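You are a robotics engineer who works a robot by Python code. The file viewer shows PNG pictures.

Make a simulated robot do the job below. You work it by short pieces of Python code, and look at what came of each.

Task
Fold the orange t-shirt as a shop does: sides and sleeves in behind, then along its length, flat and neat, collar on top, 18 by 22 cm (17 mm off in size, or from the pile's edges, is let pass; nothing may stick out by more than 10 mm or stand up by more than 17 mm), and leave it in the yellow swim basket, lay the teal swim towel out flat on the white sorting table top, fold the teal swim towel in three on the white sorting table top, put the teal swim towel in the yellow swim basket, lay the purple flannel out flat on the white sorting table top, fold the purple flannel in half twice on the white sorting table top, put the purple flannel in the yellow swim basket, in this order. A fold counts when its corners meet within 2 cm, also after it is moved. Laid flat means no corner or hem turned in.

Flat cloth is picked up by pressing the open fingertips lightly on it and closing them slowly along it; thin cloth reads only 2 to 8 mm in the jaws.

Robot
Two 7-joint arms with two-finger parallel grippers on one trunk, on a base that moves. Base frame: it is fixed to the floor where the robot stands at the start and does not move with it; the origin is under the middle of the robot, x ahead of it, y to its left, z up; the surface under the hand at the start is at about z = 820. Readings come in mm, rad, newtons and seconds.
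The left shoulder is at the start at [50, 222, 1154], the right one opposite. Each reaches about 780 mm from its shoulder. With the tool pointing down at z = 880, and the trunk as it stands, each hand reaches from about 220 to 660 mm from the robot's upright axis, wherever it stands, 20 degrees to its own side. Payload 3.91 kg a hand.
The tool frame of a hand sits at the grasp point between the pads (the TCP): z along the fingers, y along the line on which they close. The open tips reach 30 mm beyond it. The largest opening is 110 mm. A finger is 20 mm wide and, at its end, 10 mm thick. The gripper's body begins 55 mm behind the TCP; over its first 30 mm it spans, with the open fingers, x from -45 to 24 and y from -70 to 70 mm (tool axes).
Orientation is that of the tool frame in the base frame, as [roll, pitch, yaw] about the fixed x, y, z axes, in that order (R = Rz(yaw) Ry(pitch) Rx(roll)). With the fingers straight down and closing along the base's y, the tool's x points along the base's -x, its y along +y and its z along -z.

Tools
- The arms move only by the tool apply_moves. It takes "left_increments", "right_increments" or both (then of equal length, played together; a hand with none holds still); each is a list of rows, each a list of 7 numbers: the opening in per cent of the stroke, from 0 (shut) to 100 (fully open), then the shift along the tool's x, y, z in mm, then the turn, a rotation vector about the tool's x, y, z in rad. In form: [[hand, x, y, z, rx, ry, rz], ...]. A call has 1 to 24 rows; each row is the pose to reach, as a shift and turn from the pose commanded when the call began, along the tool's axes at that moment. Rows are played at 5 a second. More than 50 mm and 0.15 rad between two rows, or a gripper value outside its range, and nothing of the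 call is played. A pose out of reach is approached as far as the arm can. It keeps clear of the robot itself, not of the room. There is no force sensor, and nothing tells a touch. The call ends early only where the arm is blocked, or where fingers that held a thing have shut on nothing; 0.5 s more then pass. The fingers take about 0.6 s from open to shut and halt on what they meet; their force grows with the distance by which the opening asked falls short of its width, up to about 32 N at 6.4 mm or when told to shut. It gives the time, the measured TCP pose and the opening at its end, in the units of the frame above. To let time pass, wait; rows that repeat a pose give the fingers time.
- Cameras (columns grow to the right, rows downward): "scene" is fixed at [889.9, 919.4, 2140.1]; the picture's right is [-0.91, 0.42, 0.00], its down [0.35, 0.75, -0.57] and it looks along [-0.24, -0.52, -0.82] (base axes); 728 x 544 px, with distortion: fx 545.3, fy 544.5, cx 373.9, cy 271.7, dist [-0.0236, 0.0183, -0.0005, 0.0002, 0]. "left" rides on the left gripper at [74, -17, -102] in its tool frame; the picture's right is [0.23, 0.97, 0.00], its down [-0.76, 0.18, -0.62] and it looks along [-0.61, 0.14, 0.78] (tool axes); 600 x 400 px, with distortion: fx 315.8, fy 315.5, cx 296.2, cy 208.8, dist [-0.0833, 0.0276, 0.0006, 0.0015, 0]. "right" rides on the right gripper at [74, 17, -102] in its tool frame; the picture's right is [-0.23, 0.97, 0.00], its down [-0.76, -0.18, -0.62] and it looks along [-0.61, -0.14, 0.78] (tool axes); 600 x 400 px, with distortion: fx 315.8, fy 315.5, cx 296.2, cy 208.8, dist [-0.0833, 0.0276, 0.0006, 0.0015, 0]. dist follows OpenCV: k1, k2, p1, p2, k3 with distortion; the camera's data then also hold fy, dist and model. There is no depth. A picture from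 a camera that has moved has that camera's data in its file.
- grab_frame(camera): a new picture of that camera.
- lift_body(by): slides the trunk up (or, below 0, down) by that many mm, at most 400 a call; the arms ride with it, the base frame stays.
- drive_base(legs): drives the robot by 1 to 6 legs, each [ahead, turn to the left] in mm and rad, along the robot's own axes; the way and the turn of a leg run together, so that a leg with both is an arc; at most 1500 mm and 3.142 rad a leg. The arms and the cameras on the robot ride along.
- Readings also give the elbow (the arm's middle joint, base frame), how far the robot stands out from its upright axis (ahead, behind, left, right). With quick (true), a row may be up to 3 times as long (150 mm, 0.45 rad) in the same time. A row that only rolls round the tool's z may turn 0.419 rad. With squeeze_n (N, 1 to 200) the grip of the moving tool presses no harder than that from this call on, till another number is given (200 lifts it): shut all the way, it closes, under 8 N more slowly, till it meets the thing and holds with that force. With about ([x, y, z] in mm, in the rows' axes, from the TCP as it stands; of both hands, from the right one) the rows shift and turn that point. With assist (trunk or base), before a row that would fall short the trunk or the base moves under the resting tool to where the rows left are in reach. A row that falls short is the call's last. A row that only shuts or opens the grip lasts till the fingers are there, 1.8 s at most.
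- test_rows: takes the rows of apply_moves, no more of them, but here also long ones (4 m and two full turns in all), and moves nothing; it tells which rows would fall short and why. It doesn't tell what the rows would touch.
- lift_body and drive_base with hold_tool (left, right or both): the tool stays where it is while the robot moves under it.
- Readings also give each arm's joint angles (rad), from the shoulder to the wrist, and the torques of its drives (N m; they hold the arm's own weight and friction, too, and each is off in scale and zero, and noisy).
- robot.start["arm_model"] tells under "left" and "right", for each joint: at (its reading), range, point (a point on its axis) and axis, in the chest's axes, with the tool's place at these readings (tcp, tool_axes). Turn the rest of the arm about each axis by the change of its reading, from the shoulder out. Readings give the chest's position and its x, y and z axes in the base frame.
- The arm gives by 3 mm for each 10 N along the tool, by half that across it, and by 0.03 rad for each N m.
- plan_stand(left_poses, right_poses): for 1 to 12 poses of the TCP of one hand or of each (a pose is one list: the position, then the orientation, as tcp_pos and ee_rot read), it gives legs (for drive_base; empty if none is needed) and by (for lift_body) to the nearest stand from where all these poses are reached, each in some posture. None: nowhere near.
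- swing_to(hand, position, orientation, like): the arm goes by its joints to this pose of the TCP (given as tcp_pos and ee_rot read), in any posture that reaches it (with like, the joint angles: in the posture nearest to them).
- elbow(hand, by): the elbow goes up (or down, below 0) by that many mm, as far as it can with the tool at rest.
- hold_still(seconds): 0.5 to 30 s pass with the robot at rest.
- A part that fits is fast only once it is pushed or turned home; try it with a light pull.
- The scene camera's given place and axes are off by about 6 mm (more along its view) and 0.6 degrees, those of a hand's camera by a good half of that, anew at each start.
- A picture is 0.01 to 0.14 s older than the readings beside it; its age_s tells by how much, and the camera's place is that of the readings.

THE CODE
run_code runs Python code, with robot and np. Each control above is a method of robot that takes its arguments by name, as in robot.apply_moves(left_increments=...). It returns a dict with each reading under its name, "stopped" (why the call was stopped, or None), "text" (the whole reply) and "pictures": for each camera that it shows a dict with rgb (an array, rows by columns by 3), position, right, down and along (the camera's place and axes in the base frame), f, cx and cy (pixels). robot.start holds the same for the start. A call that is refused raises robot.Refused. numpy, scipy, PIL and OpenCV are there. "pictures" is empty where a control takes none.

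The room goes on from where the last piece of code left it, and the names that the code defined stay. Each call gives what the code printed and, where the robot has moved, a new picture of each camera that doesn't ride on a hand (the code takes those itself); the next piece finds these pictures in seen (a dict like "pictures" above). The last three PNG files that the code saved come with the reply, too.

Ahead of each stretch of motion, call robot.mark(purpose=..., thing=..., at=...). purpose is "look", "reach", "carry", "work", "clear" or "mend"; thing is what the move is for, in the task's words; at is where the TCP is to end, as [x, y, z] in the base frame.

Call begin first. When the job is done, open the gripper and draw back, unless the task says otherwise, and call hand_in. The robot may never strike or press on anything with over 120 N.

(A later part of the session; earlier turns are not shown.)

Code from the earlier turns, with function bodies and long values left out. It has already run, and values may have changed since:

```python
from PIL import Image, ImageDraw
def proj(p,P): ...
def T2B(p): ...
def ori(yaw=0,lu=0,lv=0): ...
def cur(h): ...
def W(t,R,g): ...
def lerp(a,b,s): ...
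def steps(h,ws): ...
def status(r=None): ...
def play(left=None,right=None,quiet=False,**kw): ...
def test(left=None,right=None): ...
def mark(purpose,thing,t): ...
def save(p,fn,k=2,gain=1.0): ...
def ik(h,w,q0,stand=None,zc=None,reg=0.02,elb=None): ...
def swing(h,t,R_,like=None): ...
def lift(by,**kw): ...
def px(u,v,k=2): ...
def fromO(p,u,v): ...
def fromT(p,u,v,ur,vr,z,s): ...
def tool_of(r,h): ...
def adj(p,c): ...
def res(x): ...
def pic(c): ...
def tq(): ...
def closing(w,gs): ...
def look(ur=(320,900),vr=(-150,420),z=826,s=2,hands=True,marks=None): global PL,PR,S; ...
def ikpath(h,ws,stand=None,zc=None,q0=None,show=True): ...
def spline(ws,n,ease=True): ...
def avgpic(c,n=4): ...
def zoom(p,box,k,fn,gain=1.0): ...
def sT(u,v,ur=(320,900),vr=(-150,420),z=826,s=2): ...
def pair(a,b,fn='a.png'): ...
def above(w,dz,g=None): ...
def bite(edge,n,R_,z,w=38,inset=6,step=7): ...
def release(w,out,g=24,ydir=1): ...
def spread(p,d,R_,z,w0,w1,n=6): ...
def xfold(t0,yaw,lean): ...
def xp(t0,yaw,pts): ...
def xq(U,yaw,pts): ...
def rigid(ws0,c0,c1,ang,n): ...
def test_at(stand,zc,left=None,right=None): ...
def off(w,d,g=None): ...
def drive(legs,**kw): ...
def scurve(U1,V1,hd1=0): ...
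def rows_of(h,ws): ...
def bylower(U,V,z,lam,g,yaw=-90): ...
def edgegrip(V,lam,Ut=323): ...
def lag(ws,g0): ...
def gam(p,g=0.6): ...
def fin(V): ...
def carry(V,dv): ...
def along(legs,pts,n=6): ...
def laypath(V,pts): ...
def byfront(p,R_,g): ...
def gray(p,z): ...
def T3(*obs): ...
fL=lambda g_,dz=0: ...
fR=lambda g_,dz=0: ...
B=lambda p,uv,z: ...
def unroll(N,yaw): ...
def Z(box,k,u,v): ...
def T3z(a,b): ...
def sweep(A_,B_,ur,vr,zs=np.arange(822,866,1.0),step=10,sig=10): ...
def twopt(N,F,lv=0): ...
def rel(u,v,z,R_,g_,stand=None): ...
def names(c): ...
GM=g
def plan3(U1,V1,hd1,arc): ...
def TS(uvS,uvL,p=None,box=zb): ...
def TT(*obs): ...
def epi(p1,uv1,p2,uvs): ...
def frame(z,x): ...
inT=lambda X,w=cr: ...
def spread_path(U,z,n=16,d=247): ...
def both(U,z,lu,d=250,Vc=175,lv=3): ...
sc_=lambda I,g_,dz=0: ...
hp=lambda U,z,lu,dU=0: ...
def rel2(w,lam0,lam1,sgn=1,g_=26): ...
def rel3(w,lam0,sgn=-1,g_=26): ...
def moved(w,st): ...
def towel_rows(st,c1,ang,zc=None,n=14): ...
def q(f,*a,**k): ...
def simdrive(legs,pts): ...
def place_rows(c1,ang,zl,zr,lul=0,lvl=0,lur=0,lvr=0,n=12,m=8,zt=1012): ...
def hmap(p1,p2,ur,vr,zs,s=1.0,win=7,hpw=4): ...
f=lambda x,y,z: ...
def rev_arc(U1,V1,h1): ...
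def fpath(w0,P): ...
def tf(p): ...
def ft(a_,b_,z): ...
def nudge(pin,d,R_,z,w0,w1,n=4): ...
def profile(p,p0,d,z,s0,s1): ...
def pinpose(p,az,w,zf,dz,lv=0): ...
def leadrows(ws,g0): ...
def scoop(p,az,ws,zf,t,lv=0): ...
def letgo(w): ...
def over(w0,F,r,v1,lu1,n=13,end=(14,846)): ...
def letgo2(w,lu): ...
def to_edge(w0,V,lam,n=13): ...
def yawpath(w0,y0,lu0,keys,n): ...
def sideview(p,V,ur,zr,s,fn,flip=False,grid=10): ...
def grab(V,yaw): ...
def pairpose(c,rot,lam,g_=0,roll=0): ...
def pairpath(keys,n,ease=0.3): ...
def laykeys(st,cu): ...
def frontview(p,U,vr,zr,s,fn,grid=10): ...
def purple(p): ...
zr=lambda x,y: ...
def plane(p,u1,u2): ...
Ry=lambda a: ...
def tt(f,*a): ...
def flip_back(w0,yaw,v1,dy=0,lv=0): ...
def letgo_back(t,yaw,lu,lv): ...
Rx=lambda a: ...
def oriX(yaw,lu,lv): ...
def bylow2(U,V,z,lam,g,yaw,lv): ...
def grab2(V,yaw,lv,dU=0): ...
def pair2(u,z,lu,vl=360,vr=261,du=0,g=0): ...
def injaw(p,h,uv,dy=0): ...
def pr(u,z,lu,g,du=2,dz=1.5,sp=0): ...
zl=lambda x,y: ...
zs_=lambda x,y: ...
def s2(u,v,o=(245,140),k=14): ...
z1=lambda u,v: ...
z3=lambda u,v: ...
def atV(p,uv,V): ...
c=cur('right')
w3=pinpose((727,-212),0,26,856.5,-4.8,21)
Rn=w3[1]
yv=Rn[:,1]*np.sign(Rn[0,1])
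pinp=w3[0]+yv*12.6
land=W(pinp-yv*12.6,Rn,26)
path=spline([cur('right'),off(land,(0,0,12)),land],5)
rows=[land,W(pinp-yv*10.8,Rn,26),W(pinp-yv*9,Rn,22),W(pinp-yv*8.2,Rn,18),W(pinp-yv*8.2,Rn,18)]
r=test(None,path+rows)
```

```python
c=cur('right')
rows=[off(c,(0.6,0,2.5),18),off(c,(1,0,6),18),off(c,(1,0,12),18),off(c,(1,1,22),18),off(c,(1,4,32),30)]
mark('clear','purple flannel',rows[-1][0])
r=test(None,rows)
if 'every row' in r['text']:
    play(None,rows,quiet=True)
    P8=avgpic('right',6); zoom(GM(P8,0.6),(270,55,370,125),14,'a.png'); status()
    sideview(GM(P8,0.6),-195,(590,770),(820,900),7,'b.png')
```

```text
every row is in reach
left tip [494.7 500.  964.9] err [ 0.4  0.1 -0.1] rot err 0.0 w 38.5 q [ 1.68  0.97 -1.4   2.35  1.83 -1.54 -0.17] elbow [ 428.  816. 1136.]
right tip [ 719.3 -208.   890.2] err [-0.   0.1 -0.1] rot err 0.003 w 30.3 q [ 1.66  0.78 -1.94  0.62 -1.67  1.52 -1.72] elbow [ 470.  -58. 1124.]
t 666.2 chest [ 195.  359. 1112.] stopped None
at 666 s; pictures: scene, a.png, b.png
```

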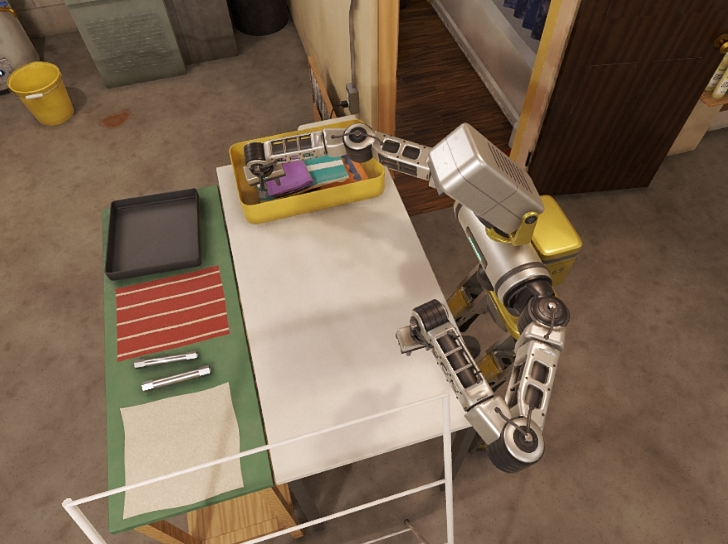

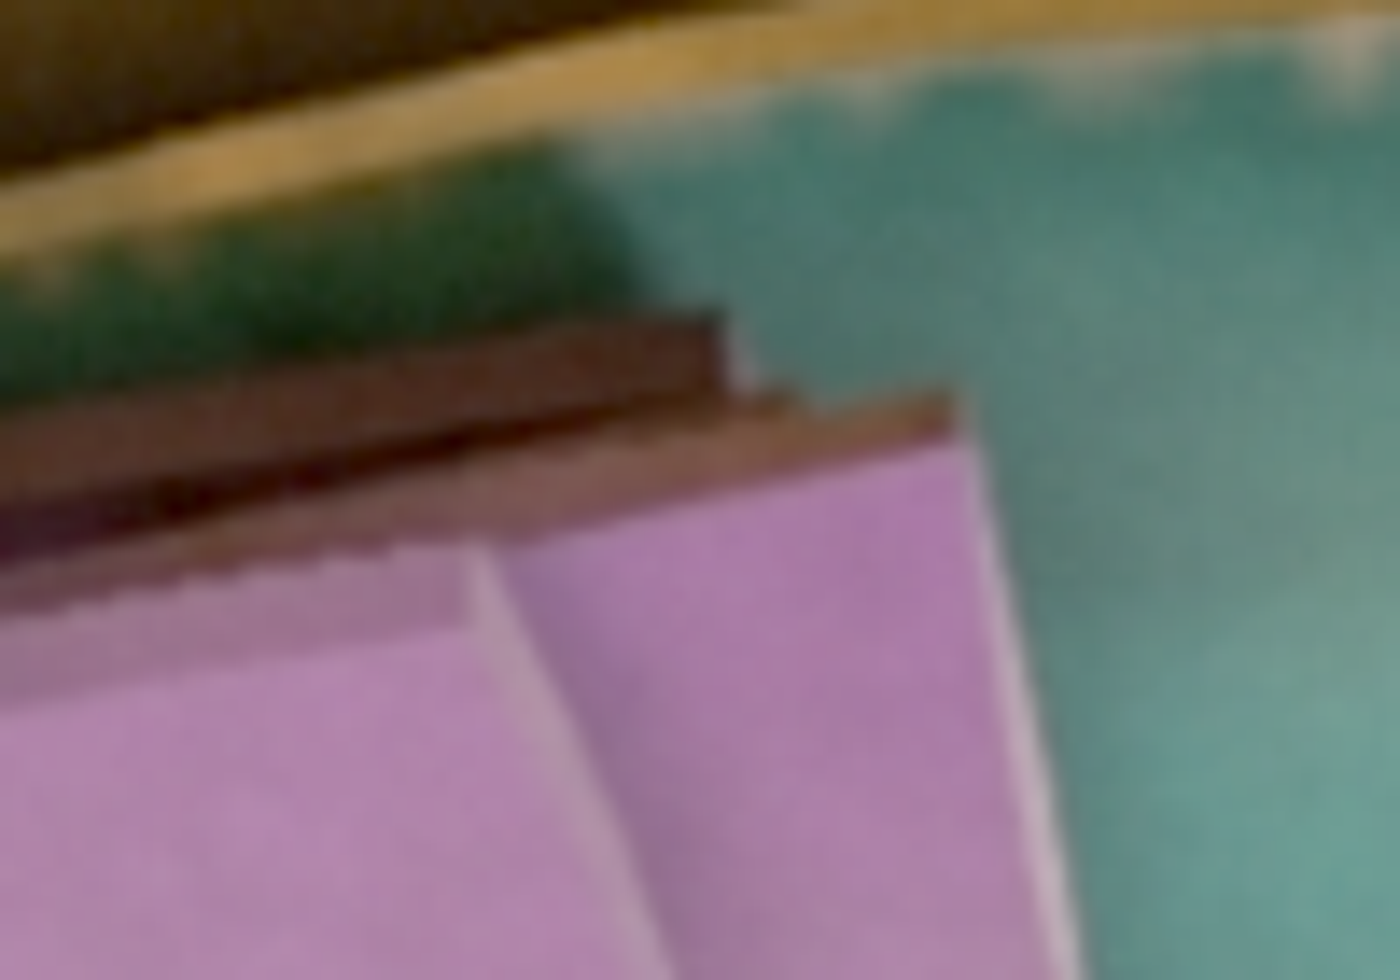

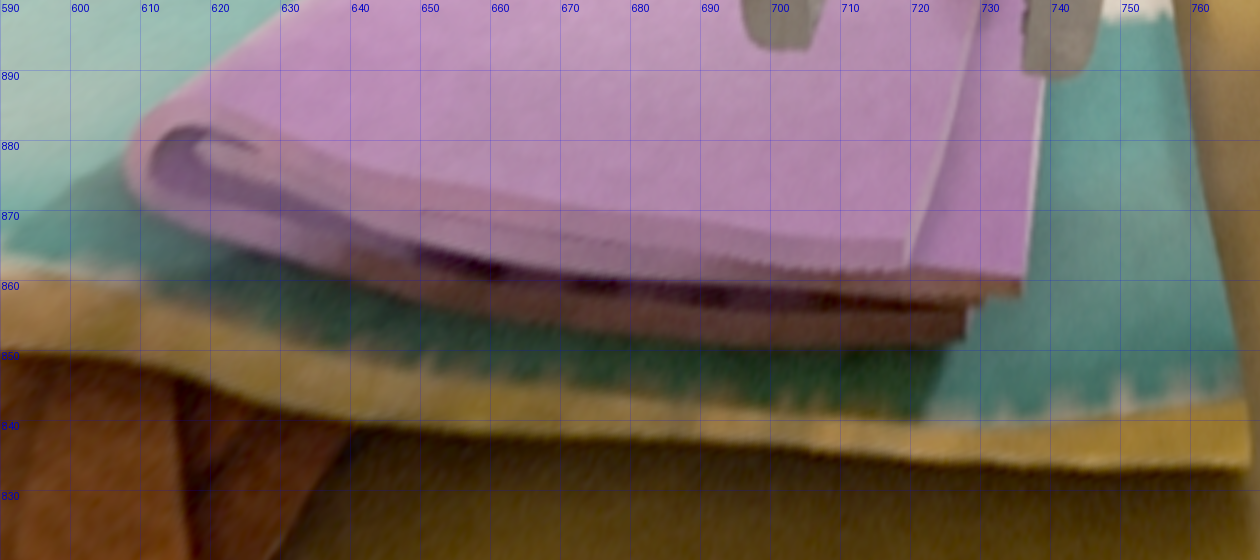

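```python
c=cur('right')
mid=W((645,-185,935),ori(-90,-3,16),100)
path=spline([c,W((705,-203,912),c[1],50),mid],6)
mark('clear','purple flannel',mid[0])
r=test(None,path); print(steps('right',path))
if 'every row' in r['text']:
    play(None,path,quiet=True)
    P9=avgpic('right',6); save(GM(P9,0.7),'a.png'); status()
    uv=proj(P9,T2B(np.array([727.,-196,857]))); u,v=int(uv[0]),int(uv[1]); bx9=(u-35,v-25,u+35,v+25); print(bx9)
    zoom(GM(P9,0.6),bx9,18,'b.png')
```

```text
every row is in reach
(np.float64(19.19460934262392), 0.05187073127288648)
left tip [494.9 500.  964.9] err [ 0.5  0.1 -0.1] rot err 0.002 w 38.5 q [ 1.68  0.97 -1.4   2.35  1.83 -1.54 -0.17] elbow [ 428.  816. 1136.]
right tip [ 645.8 -184.9  935.2] err [0.8 0.1 0.2] rot err 0.004 w 99.9 q [ 1.95  1.27 -1.95  1.42 -1.75  1.55 -1.44] elbow [ 346. -143. 1144.]
t 667.8 chest [ 195.  359. 1112.] stopped None
(381, 27, 451, 77)
at 668 s; pictures: scene, a.png, b.png
```

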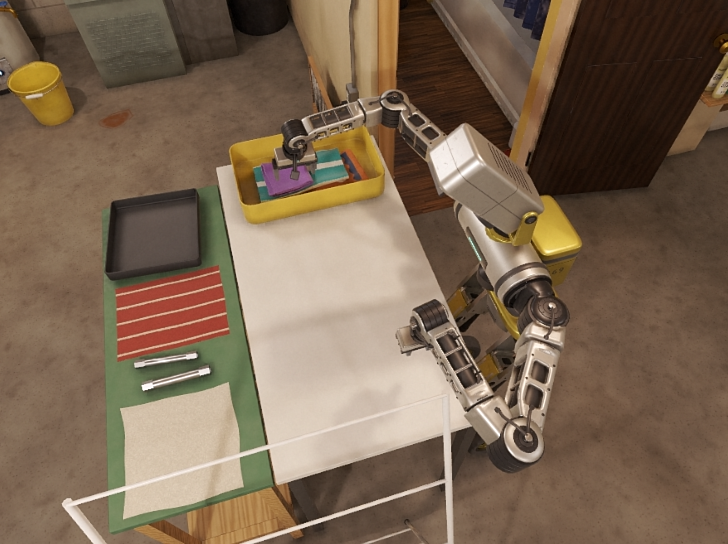

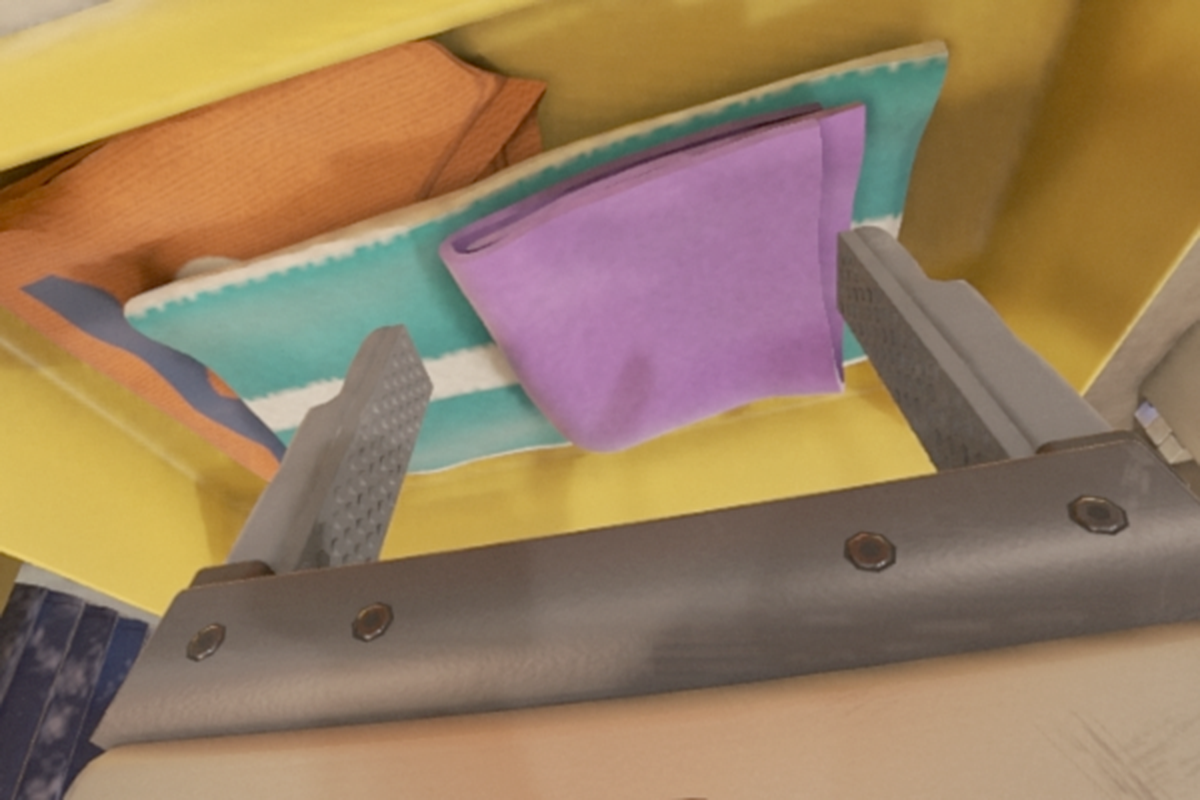

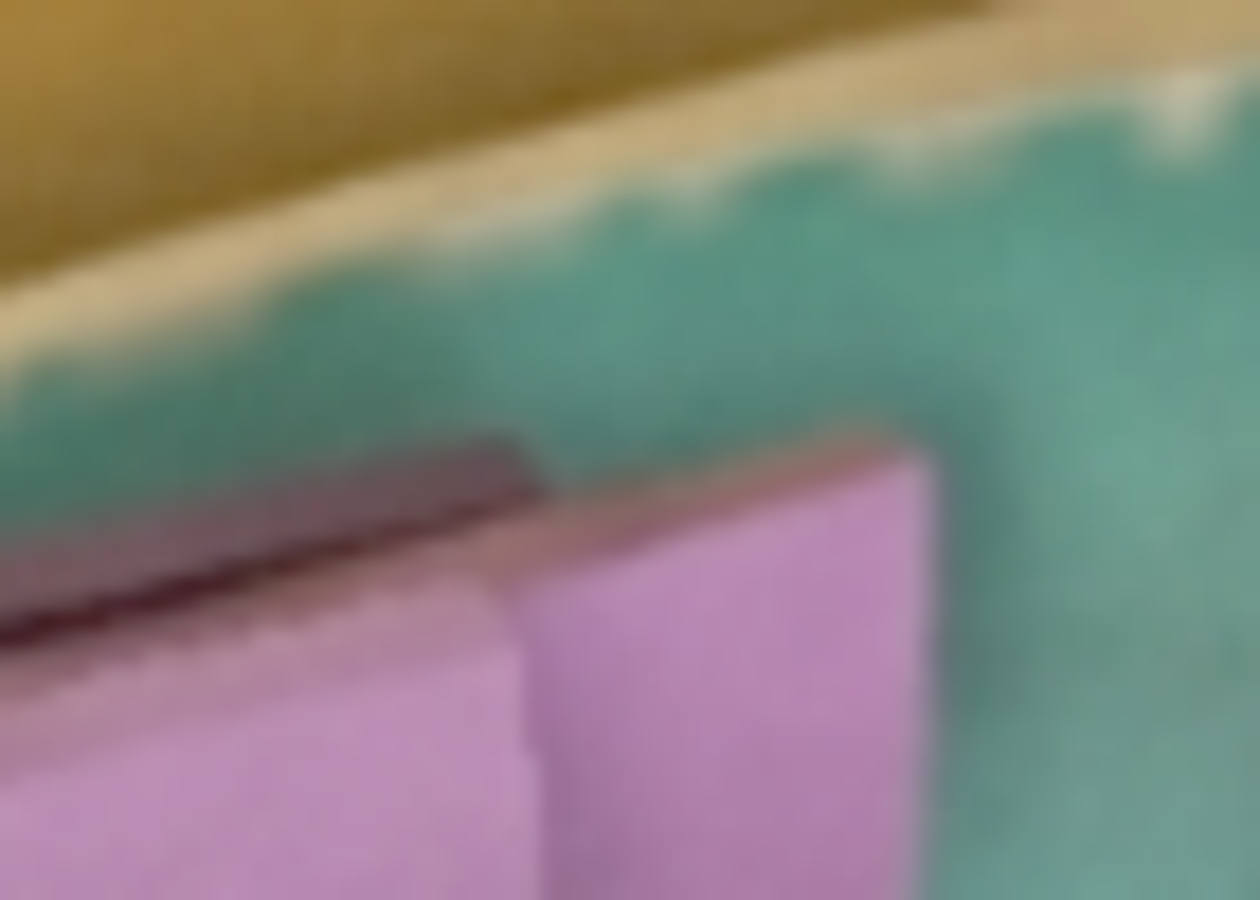

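```python
z8=lambda u,v:(2*(270+u/14)-.5,2*(55+v/14)-.5); z9=lambda u,v:(2*(381+u/18)-.5,2*(27+v/18)-.5)
pts={}
for n,a,b in (("L1 low",(722,305),(508,428)),("L1' low",(474,537),(478,575)),("L1' top",(470,627),(524,648)),("L2' low",(955,388),(885,413)),("L2' top",(964,440),(932,452))):
    X,er=T3((P8,z8(*a)),(P9,z9(*b))); pts[n]=X; print(n,X,er)
for a,b in (("L1 low","L1' low"),("L1 low","L2' low"),("L1' low","L2' low"),("L1' top","L2' top")):
    d=pts[a]-pts[b]; print(a,b,np.linalg.norm(d[:2]).round(1),np.linalg.norm(d).round(1))
print('L2',atV(P8,z8(795,392),-198))
```

```text
L1 low [ 726.8 -201.2  843.3] [0.1 0.1]
L1' low [ 719.1 -195.3  861.2] [0.1 0.1]
L1' top [ 719.1 -195.4  865.7] [0.2 0.2]
L2' low [ 735.7 -196.5  855.8] [0. 0.]
L2' top [ 736.  -196.2  859.1] [0.1 0.1]
L1 low L1' low 9.7 20.4
L1 low L2' low 10.1 16.0
L1' low L2' low 16.6 17.5
L1' top L2' top 16.9 18.2
L2 [ 729.9 -198.   852.8]
at 668 s; pictures: none, as the robot has not moved
```

```python
Rp=ori(-90,-2,10)
st=W((704,-180.5,853.8),Rp,0); en=W((704,-196,852.3),Rp,0)
path=spline([cur('right'),W((696,-181,895),Rp,20),off(st,(0,0,12)),st],8)
push=[lerp(st,en,s) for s in (0.2,0.45,0.7,0.9,1)]
mark('mend','purple flannel',en[0])
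r=test(None,path+push); print(steps('right',path+push))
if 'every row' in r['text']:
    play(None,path+push,quiet=True)
    P10=avgpic('right',4); zoom(GM(P10,0.6),(110,60,420,240),5,'a.png'); status()
    sideview(GM(P10,0.6),-200,(590,780),(820,900),7,'b.png')
```

```text
every row is in reach
(np.float64(17.018425990989684), 0.024506490207490034)
left tip [494.8 499.9 964.9] err [ 0.4 -0.  -0.1] rot err 0.0 w 38.5 q [ 1.68  0.97 -1.4   2.35  1.83 -1.54 -0.17] elbow [ 428.  816. 1136.]
right tip [ 704.6 -196.3  852.2] err [ 0.6 -0.3 -0.1] rot err 0.003 w 0.0 q [ 1.65  1.01 -1.91  0.93 -1.55  1.33 -1.64] elbow [ 418. -107. 1119.]
t 670.6 chest [ 195.  359. 1112.] stopped None
at 671 s; pictures: scene, a.png, b.png
```

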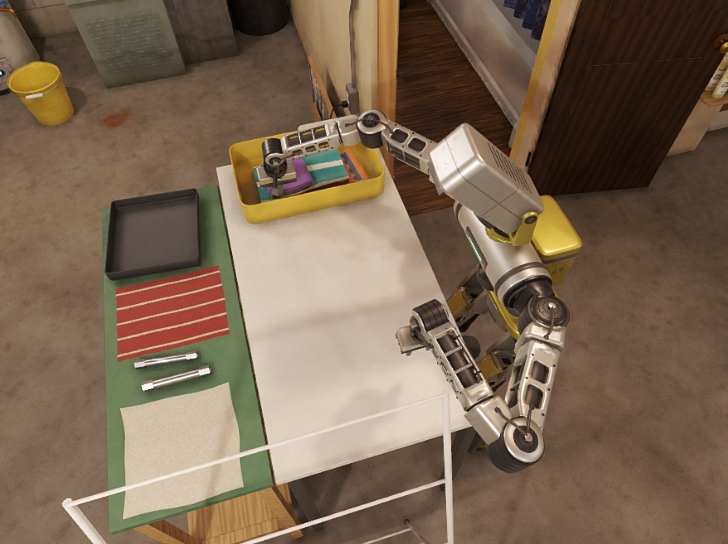

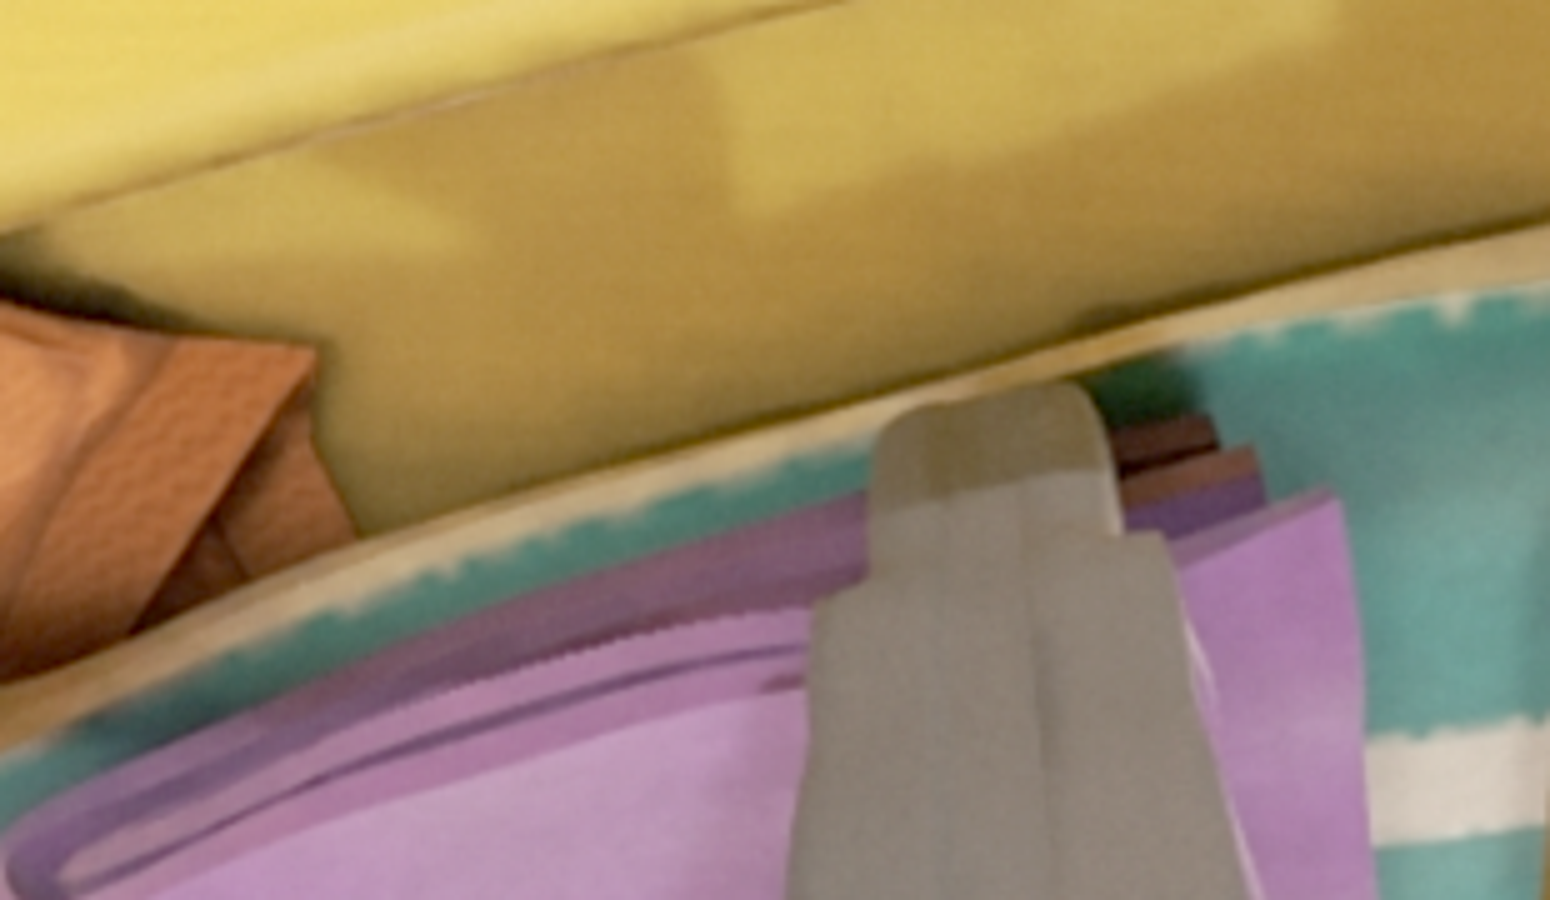

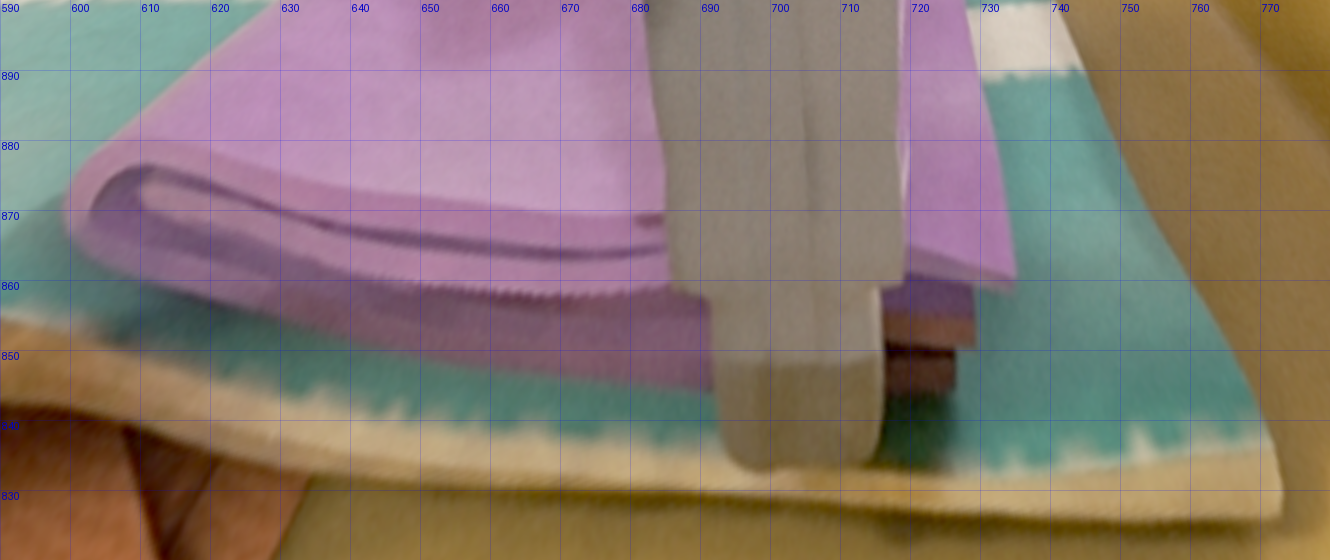

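```python
c=cur('right')
mid=W((712,-190,893),ori(-90,3,16),40)
path=[off(c,(0,3,0)),off(c,(0,8,1)),off(c,(0,13,5))]+spline([off(c,(0,13,5)),off(c,(2,15,20),10),mid],3,ease=False)
mark('clear','purple flannel',mid[0])
r=test(None,path); print(steps('right',path))
if 'every row' in r['text']:
    play(None,path,quiet=True)
    P11=avgpic('right',6); status()
    uv=proj(P11,T2B(np.array([727.,-199,856]))); u,v=int(uv[0]),int(uv[1]); bx11=(u-45,v-30,u+45,v+30); print(bx11)
    zoom(GM(P11,0.6),bx11,15,'a.png')
    sideview(GM(P11,0.6),-200,(590,780),(820,900),7,'b.png'); save(GM(P11,0.7),'c.png')
```

```text
every row is in reach
(np.float64(19.465713054167413), 0.059099594297784296)
left tip [494.8 499.8 964.9] err [ 0.4 -0.1 -0.1] rot err 0.0 w 38.5 q [ 1.68  0.97 -1.4   2.35  1.83 -1.54 -0.16] elbow [ 428.  816. 1136.]
right tip [ 712.1 -190.4  893.1] err [ 0.1 -0.4  0.1] rot err 0.003 w 40.0 q [ 1.72  0.91 -1.94  0.87 -1.62  1.49 -1.62] elbow [ 440.  -88. 1135.]
t 672.4 chest [ 195.  359. 1112.] stopped None
(289, 84, 379, 144)
at 672 s; pictures: scene, a.png, b.png, c.png
```

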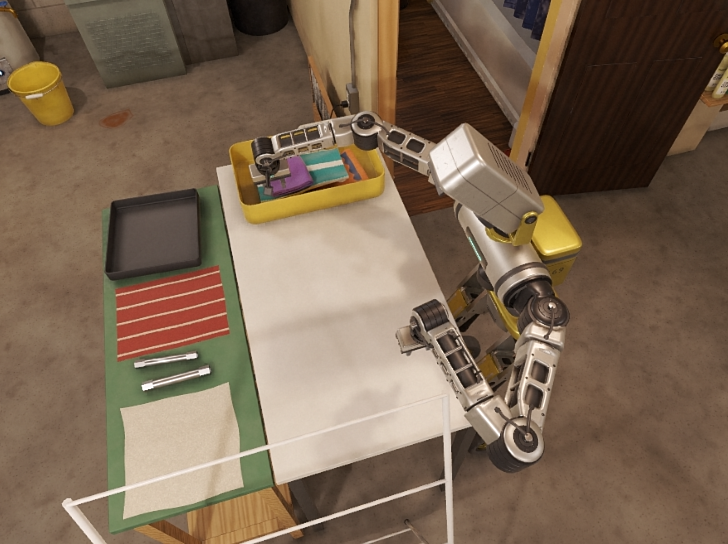

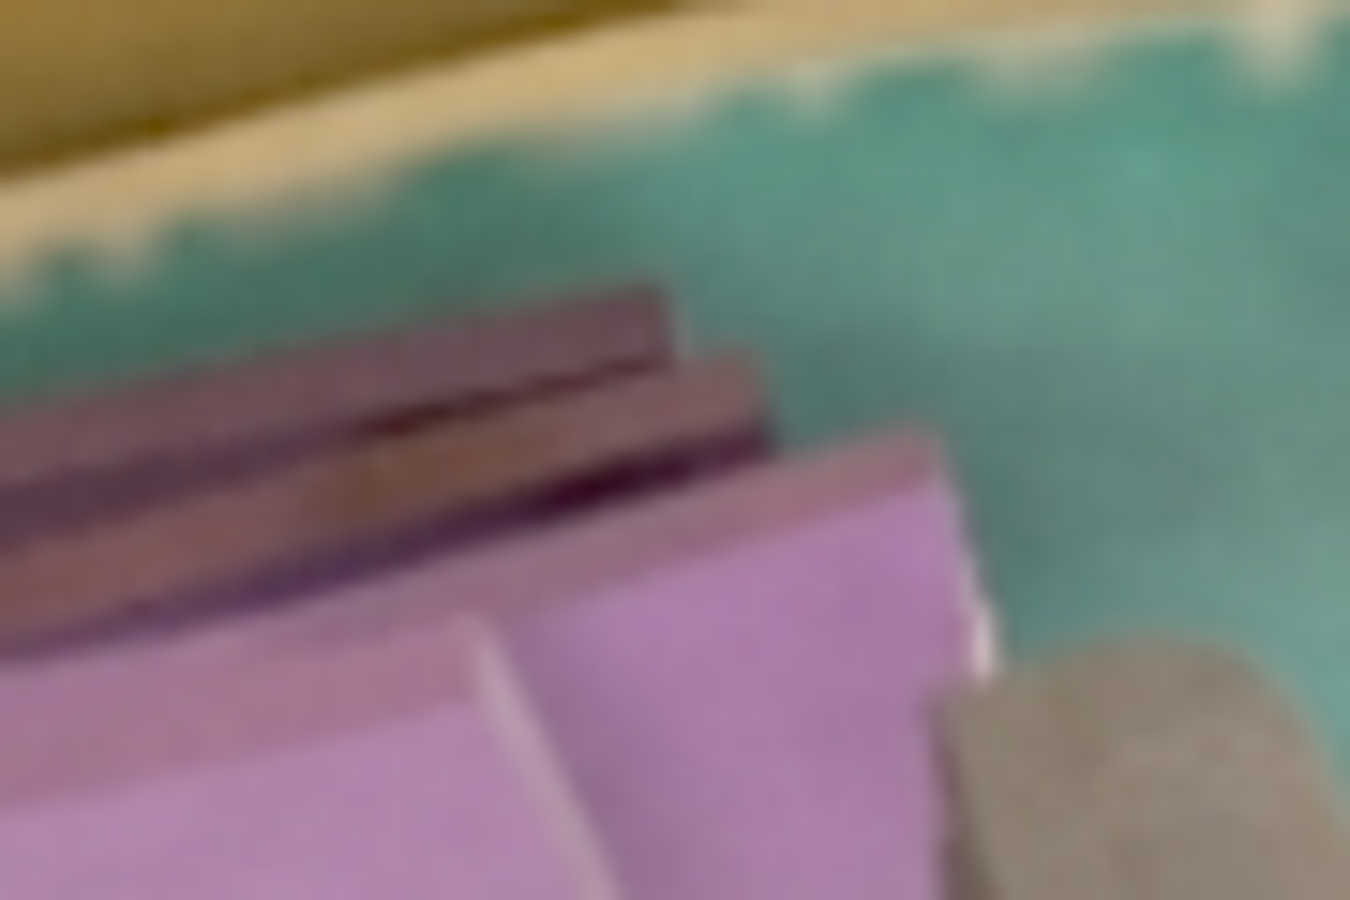

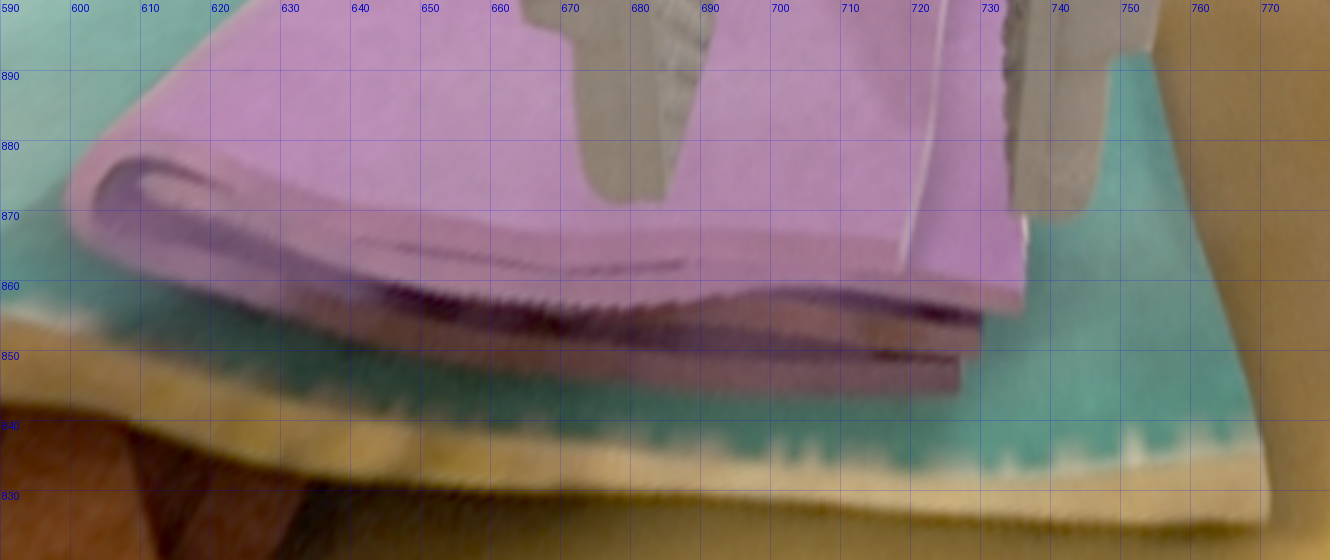

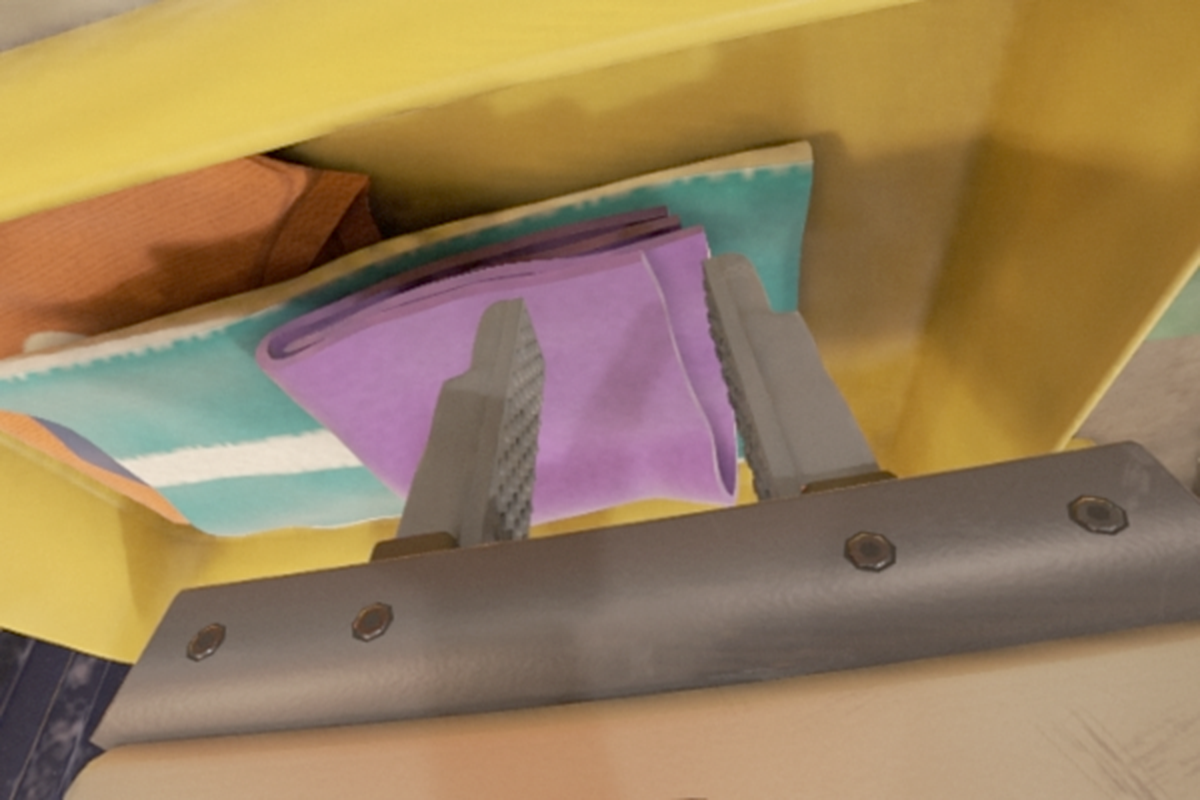

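```python
c=cur('right')
mid=W((640,-172,940),ori(-90,-3,16),100)
path=spline([c,W((698,-186,913),c[1],60),mid],6)
mark('clear','purple flannel',mid[0])
r=test(None,path); print(steps('right',path))
if 'every row' in r['text']:
    play(None,path,quiet=True)
    P12=avgpic('right',6); save(GM(P12,0.7),'a.png'); status()
    uv=proj(P12,T2B(np.array([727.,-200,855]))); u,v=int(uv[0]),int(uv[1]); bx12=(u-35,v-25,u+35,v+25); print(bx12)
    zoom(GM(P12,0.6),bx12,18,'b.png')
```

```text
every row is in reach
(np.float64(18.59975589896479), 0.02741528232050491)
left tip [494.9 499.9 964.8] err [ 0.5 -0.  -0.2] rot err 0.002 w 38.5 q [ 1.68  0.97 -1.4   2.35  1.83 -1.54 -0.17] elbow [ 428.  816. 1136.]
right tip [ 640.7 -172.   940.3] err [ 0.7 -0.   0.3] rot err 0.007 w 99.9 q [ 1.97  1.28 -1.96  1.49 -1.74  1.58 -1.4 ] elbow [ 341. -144. 1146.]
t 674.2 chest [ 195.  359. 1113.] stopped None
(383, 44, 453, 94)
at 674 s; pictures: scene, a.png, b.png
```

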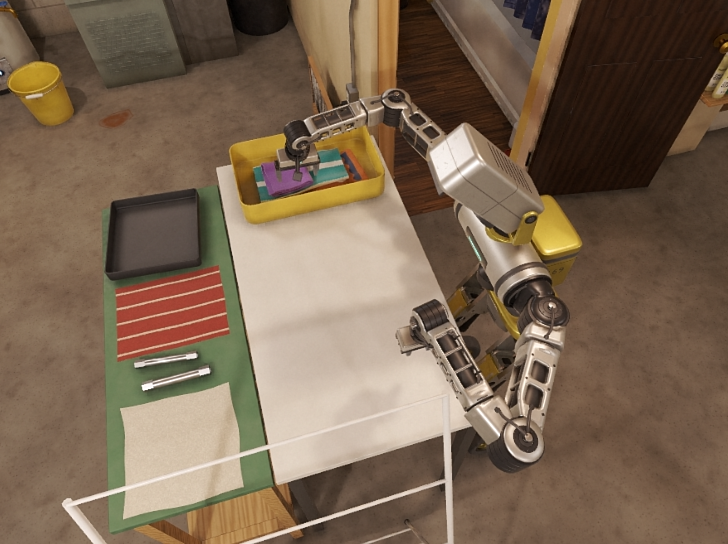

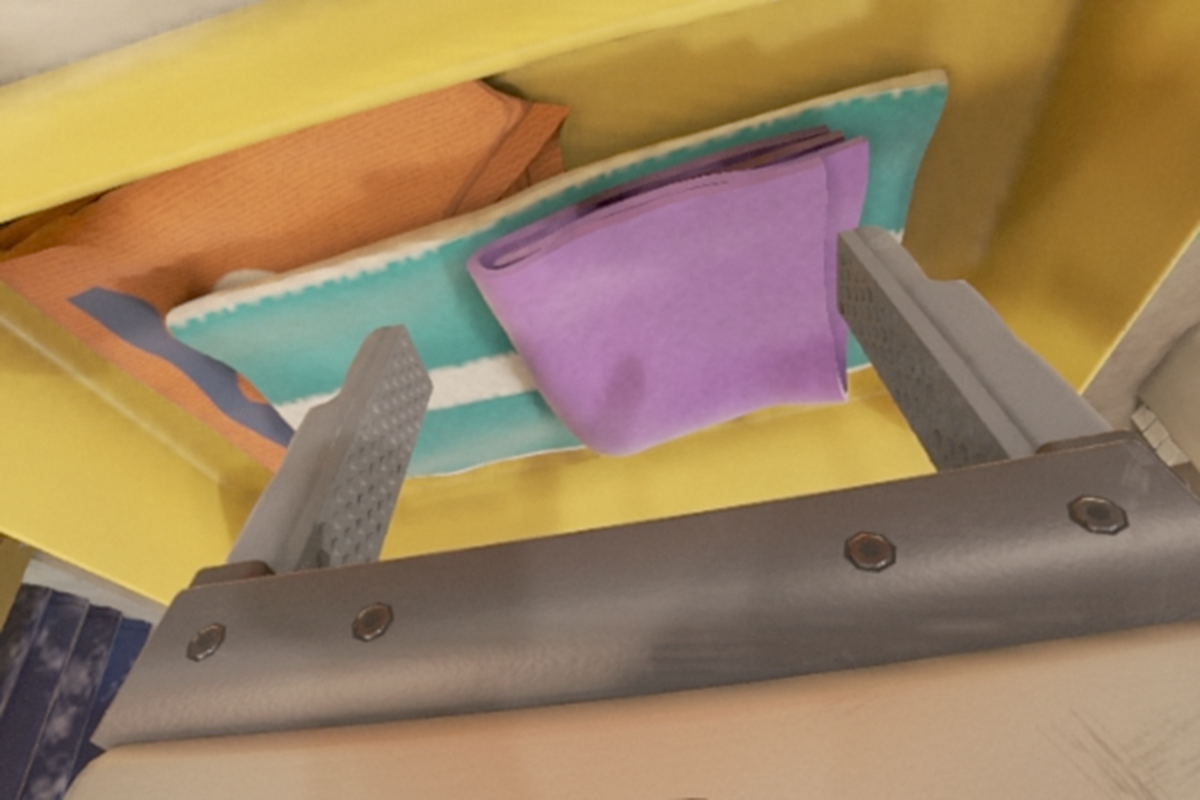

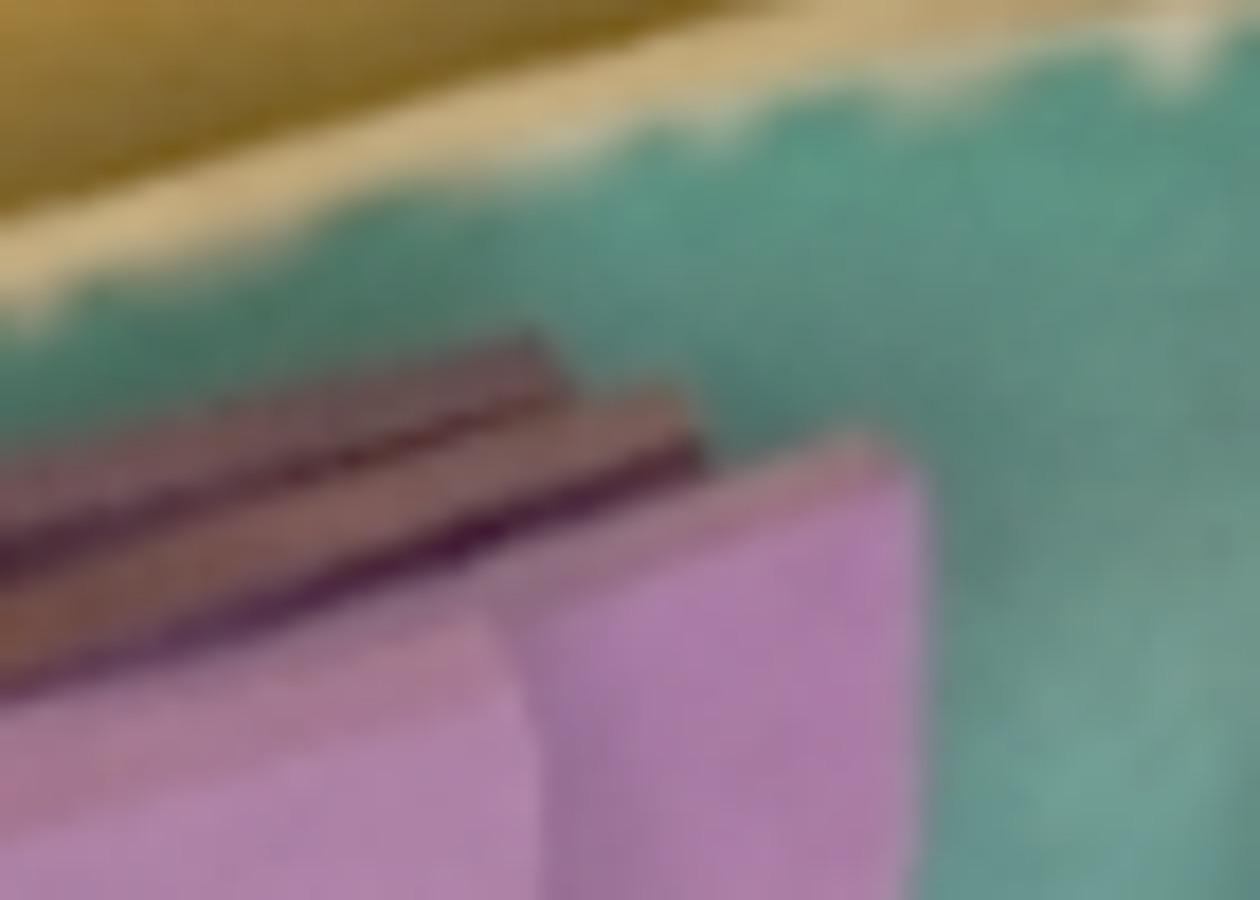

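```python
za=lambda u,v:(2*(bx11[0]+u/15)-.5,2*(bx11[1]+v/15)-.5); zb=lambda u,v:(2*(bx12[0]+u/18)-.5,2*(bx12[1]+v/18)-.5)
pts={}
for n,a,b in (("L1 low",(658,280),(535,325)),("L1 top",(678,352),(578,388)),("L2 low",(752,347),(675,380)),("L2 top",(770,418),(705,435)),("L2' low",(925,422),(868,423)),("L2' top",(944,478),(920,472)),("L1' low",(478,618),(478,612)),("L1' top",(484,702),(526,695))):
    X,er=T3((P11,za(*a)),(P12,zb(*b))); pts[n]=X; print(n,X,er)
mids={k:(pts[k+' low']+pts[k+' top'])/2 for k in ("L1","L2","L2'","L1'")}
import itertools
for a,b in itertools.combinations(mids,2):
    d=mids[a]-mids[b]; print(a,b,np.linalg.norm(d[:2]).round(1),np.linalg.norm(d).round(1))
print('fold1 end',T3((P11,(735,503)),(P12,(848,401))))
```

```text
L1 low [ 726.8 -200.5  842.9] [0. 0.]
L1 top [ 727.2 -201.1  846.8] [0. 0.]
L2 low [ 730.  -199.9  849.2] [0.2 0.2]
L2 top [ 730.3 -200.8  852.1] [0.1 0.1]
L2' low [ 735.9 -200.6  854.2] [0. 0.]
L2' top [ 736.2 -200.2  858.3] [0.2 0.2]
L1' low [ 718.6 -200.7  860.2] [0.1 0.1]
L1' top [ 718.6 -200.9  865.2] [0.2 0.2]
L1 L2 3.2 6.6
L1 L2' 9.1 14.6
L1 L1' 8.4 19.7
L2 L2' 5.9 8.1
L2 L1' 11.6 16.7
L2' L1' 17.5 18.6
fold1 end (array([ 736.4, -327. ,  878.7]), array([0.3, 0.3]))
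at 674 s; pictures: none, as the robot has not moved
```

```python
cr=cur('right'); cl=cur('left')
er_=W((500,10,1005),ori(-90,0,8),110)
pr=spline([cr,W((610,-140,975),cr[1],105),er_],9)
pl=spline([cl,W(cl[0]+[0,0,30],cl[1],110)],9)
mark('clear','purple flannel',er_[0])
r=test(pl,pr); print(steps('right',pr))
if 'every row' in r['text']:
    play(pl,pr)
    SF=avgpic('scene',6); PF=avgpic('right',6)
    zoom(GM(SF,0.85),(220,115,395,230),8,'a.png'); save(GM(PF,0.8),'b.png')
    s0=robot.start['pictures']['scene']['rgb']
    Image.fromarray(np.hstack([s0,SF['rgb']])).save('c.png')
```

```text
every row is in reach
(np.float64(31.956028604717723), 0.02610250734567267)
left tip [494.6 499.7 994.8] err [ 0.3 -0.3 -0.2] rot err 0.003 w 109.5 q [ 1.74  0.96 -1.34  2.32  1.92 -1.59 -0.16] elbow [ 429.  813. 1148.]
right tip [ 500.5    9.8 1004.8] err [ 0.5 -0.2 -0.2] rot err 0.006 w 106.9 q [ 2.12  1.41 -1.72  2.23 -1.36  1.93 -0.76] elbow [ 303. -154. 1145.]
t 676.5 chest [ 195.  359. 1113.] stopped None
at 676 s; pictures: scene, a.png, b.png, c.png
```

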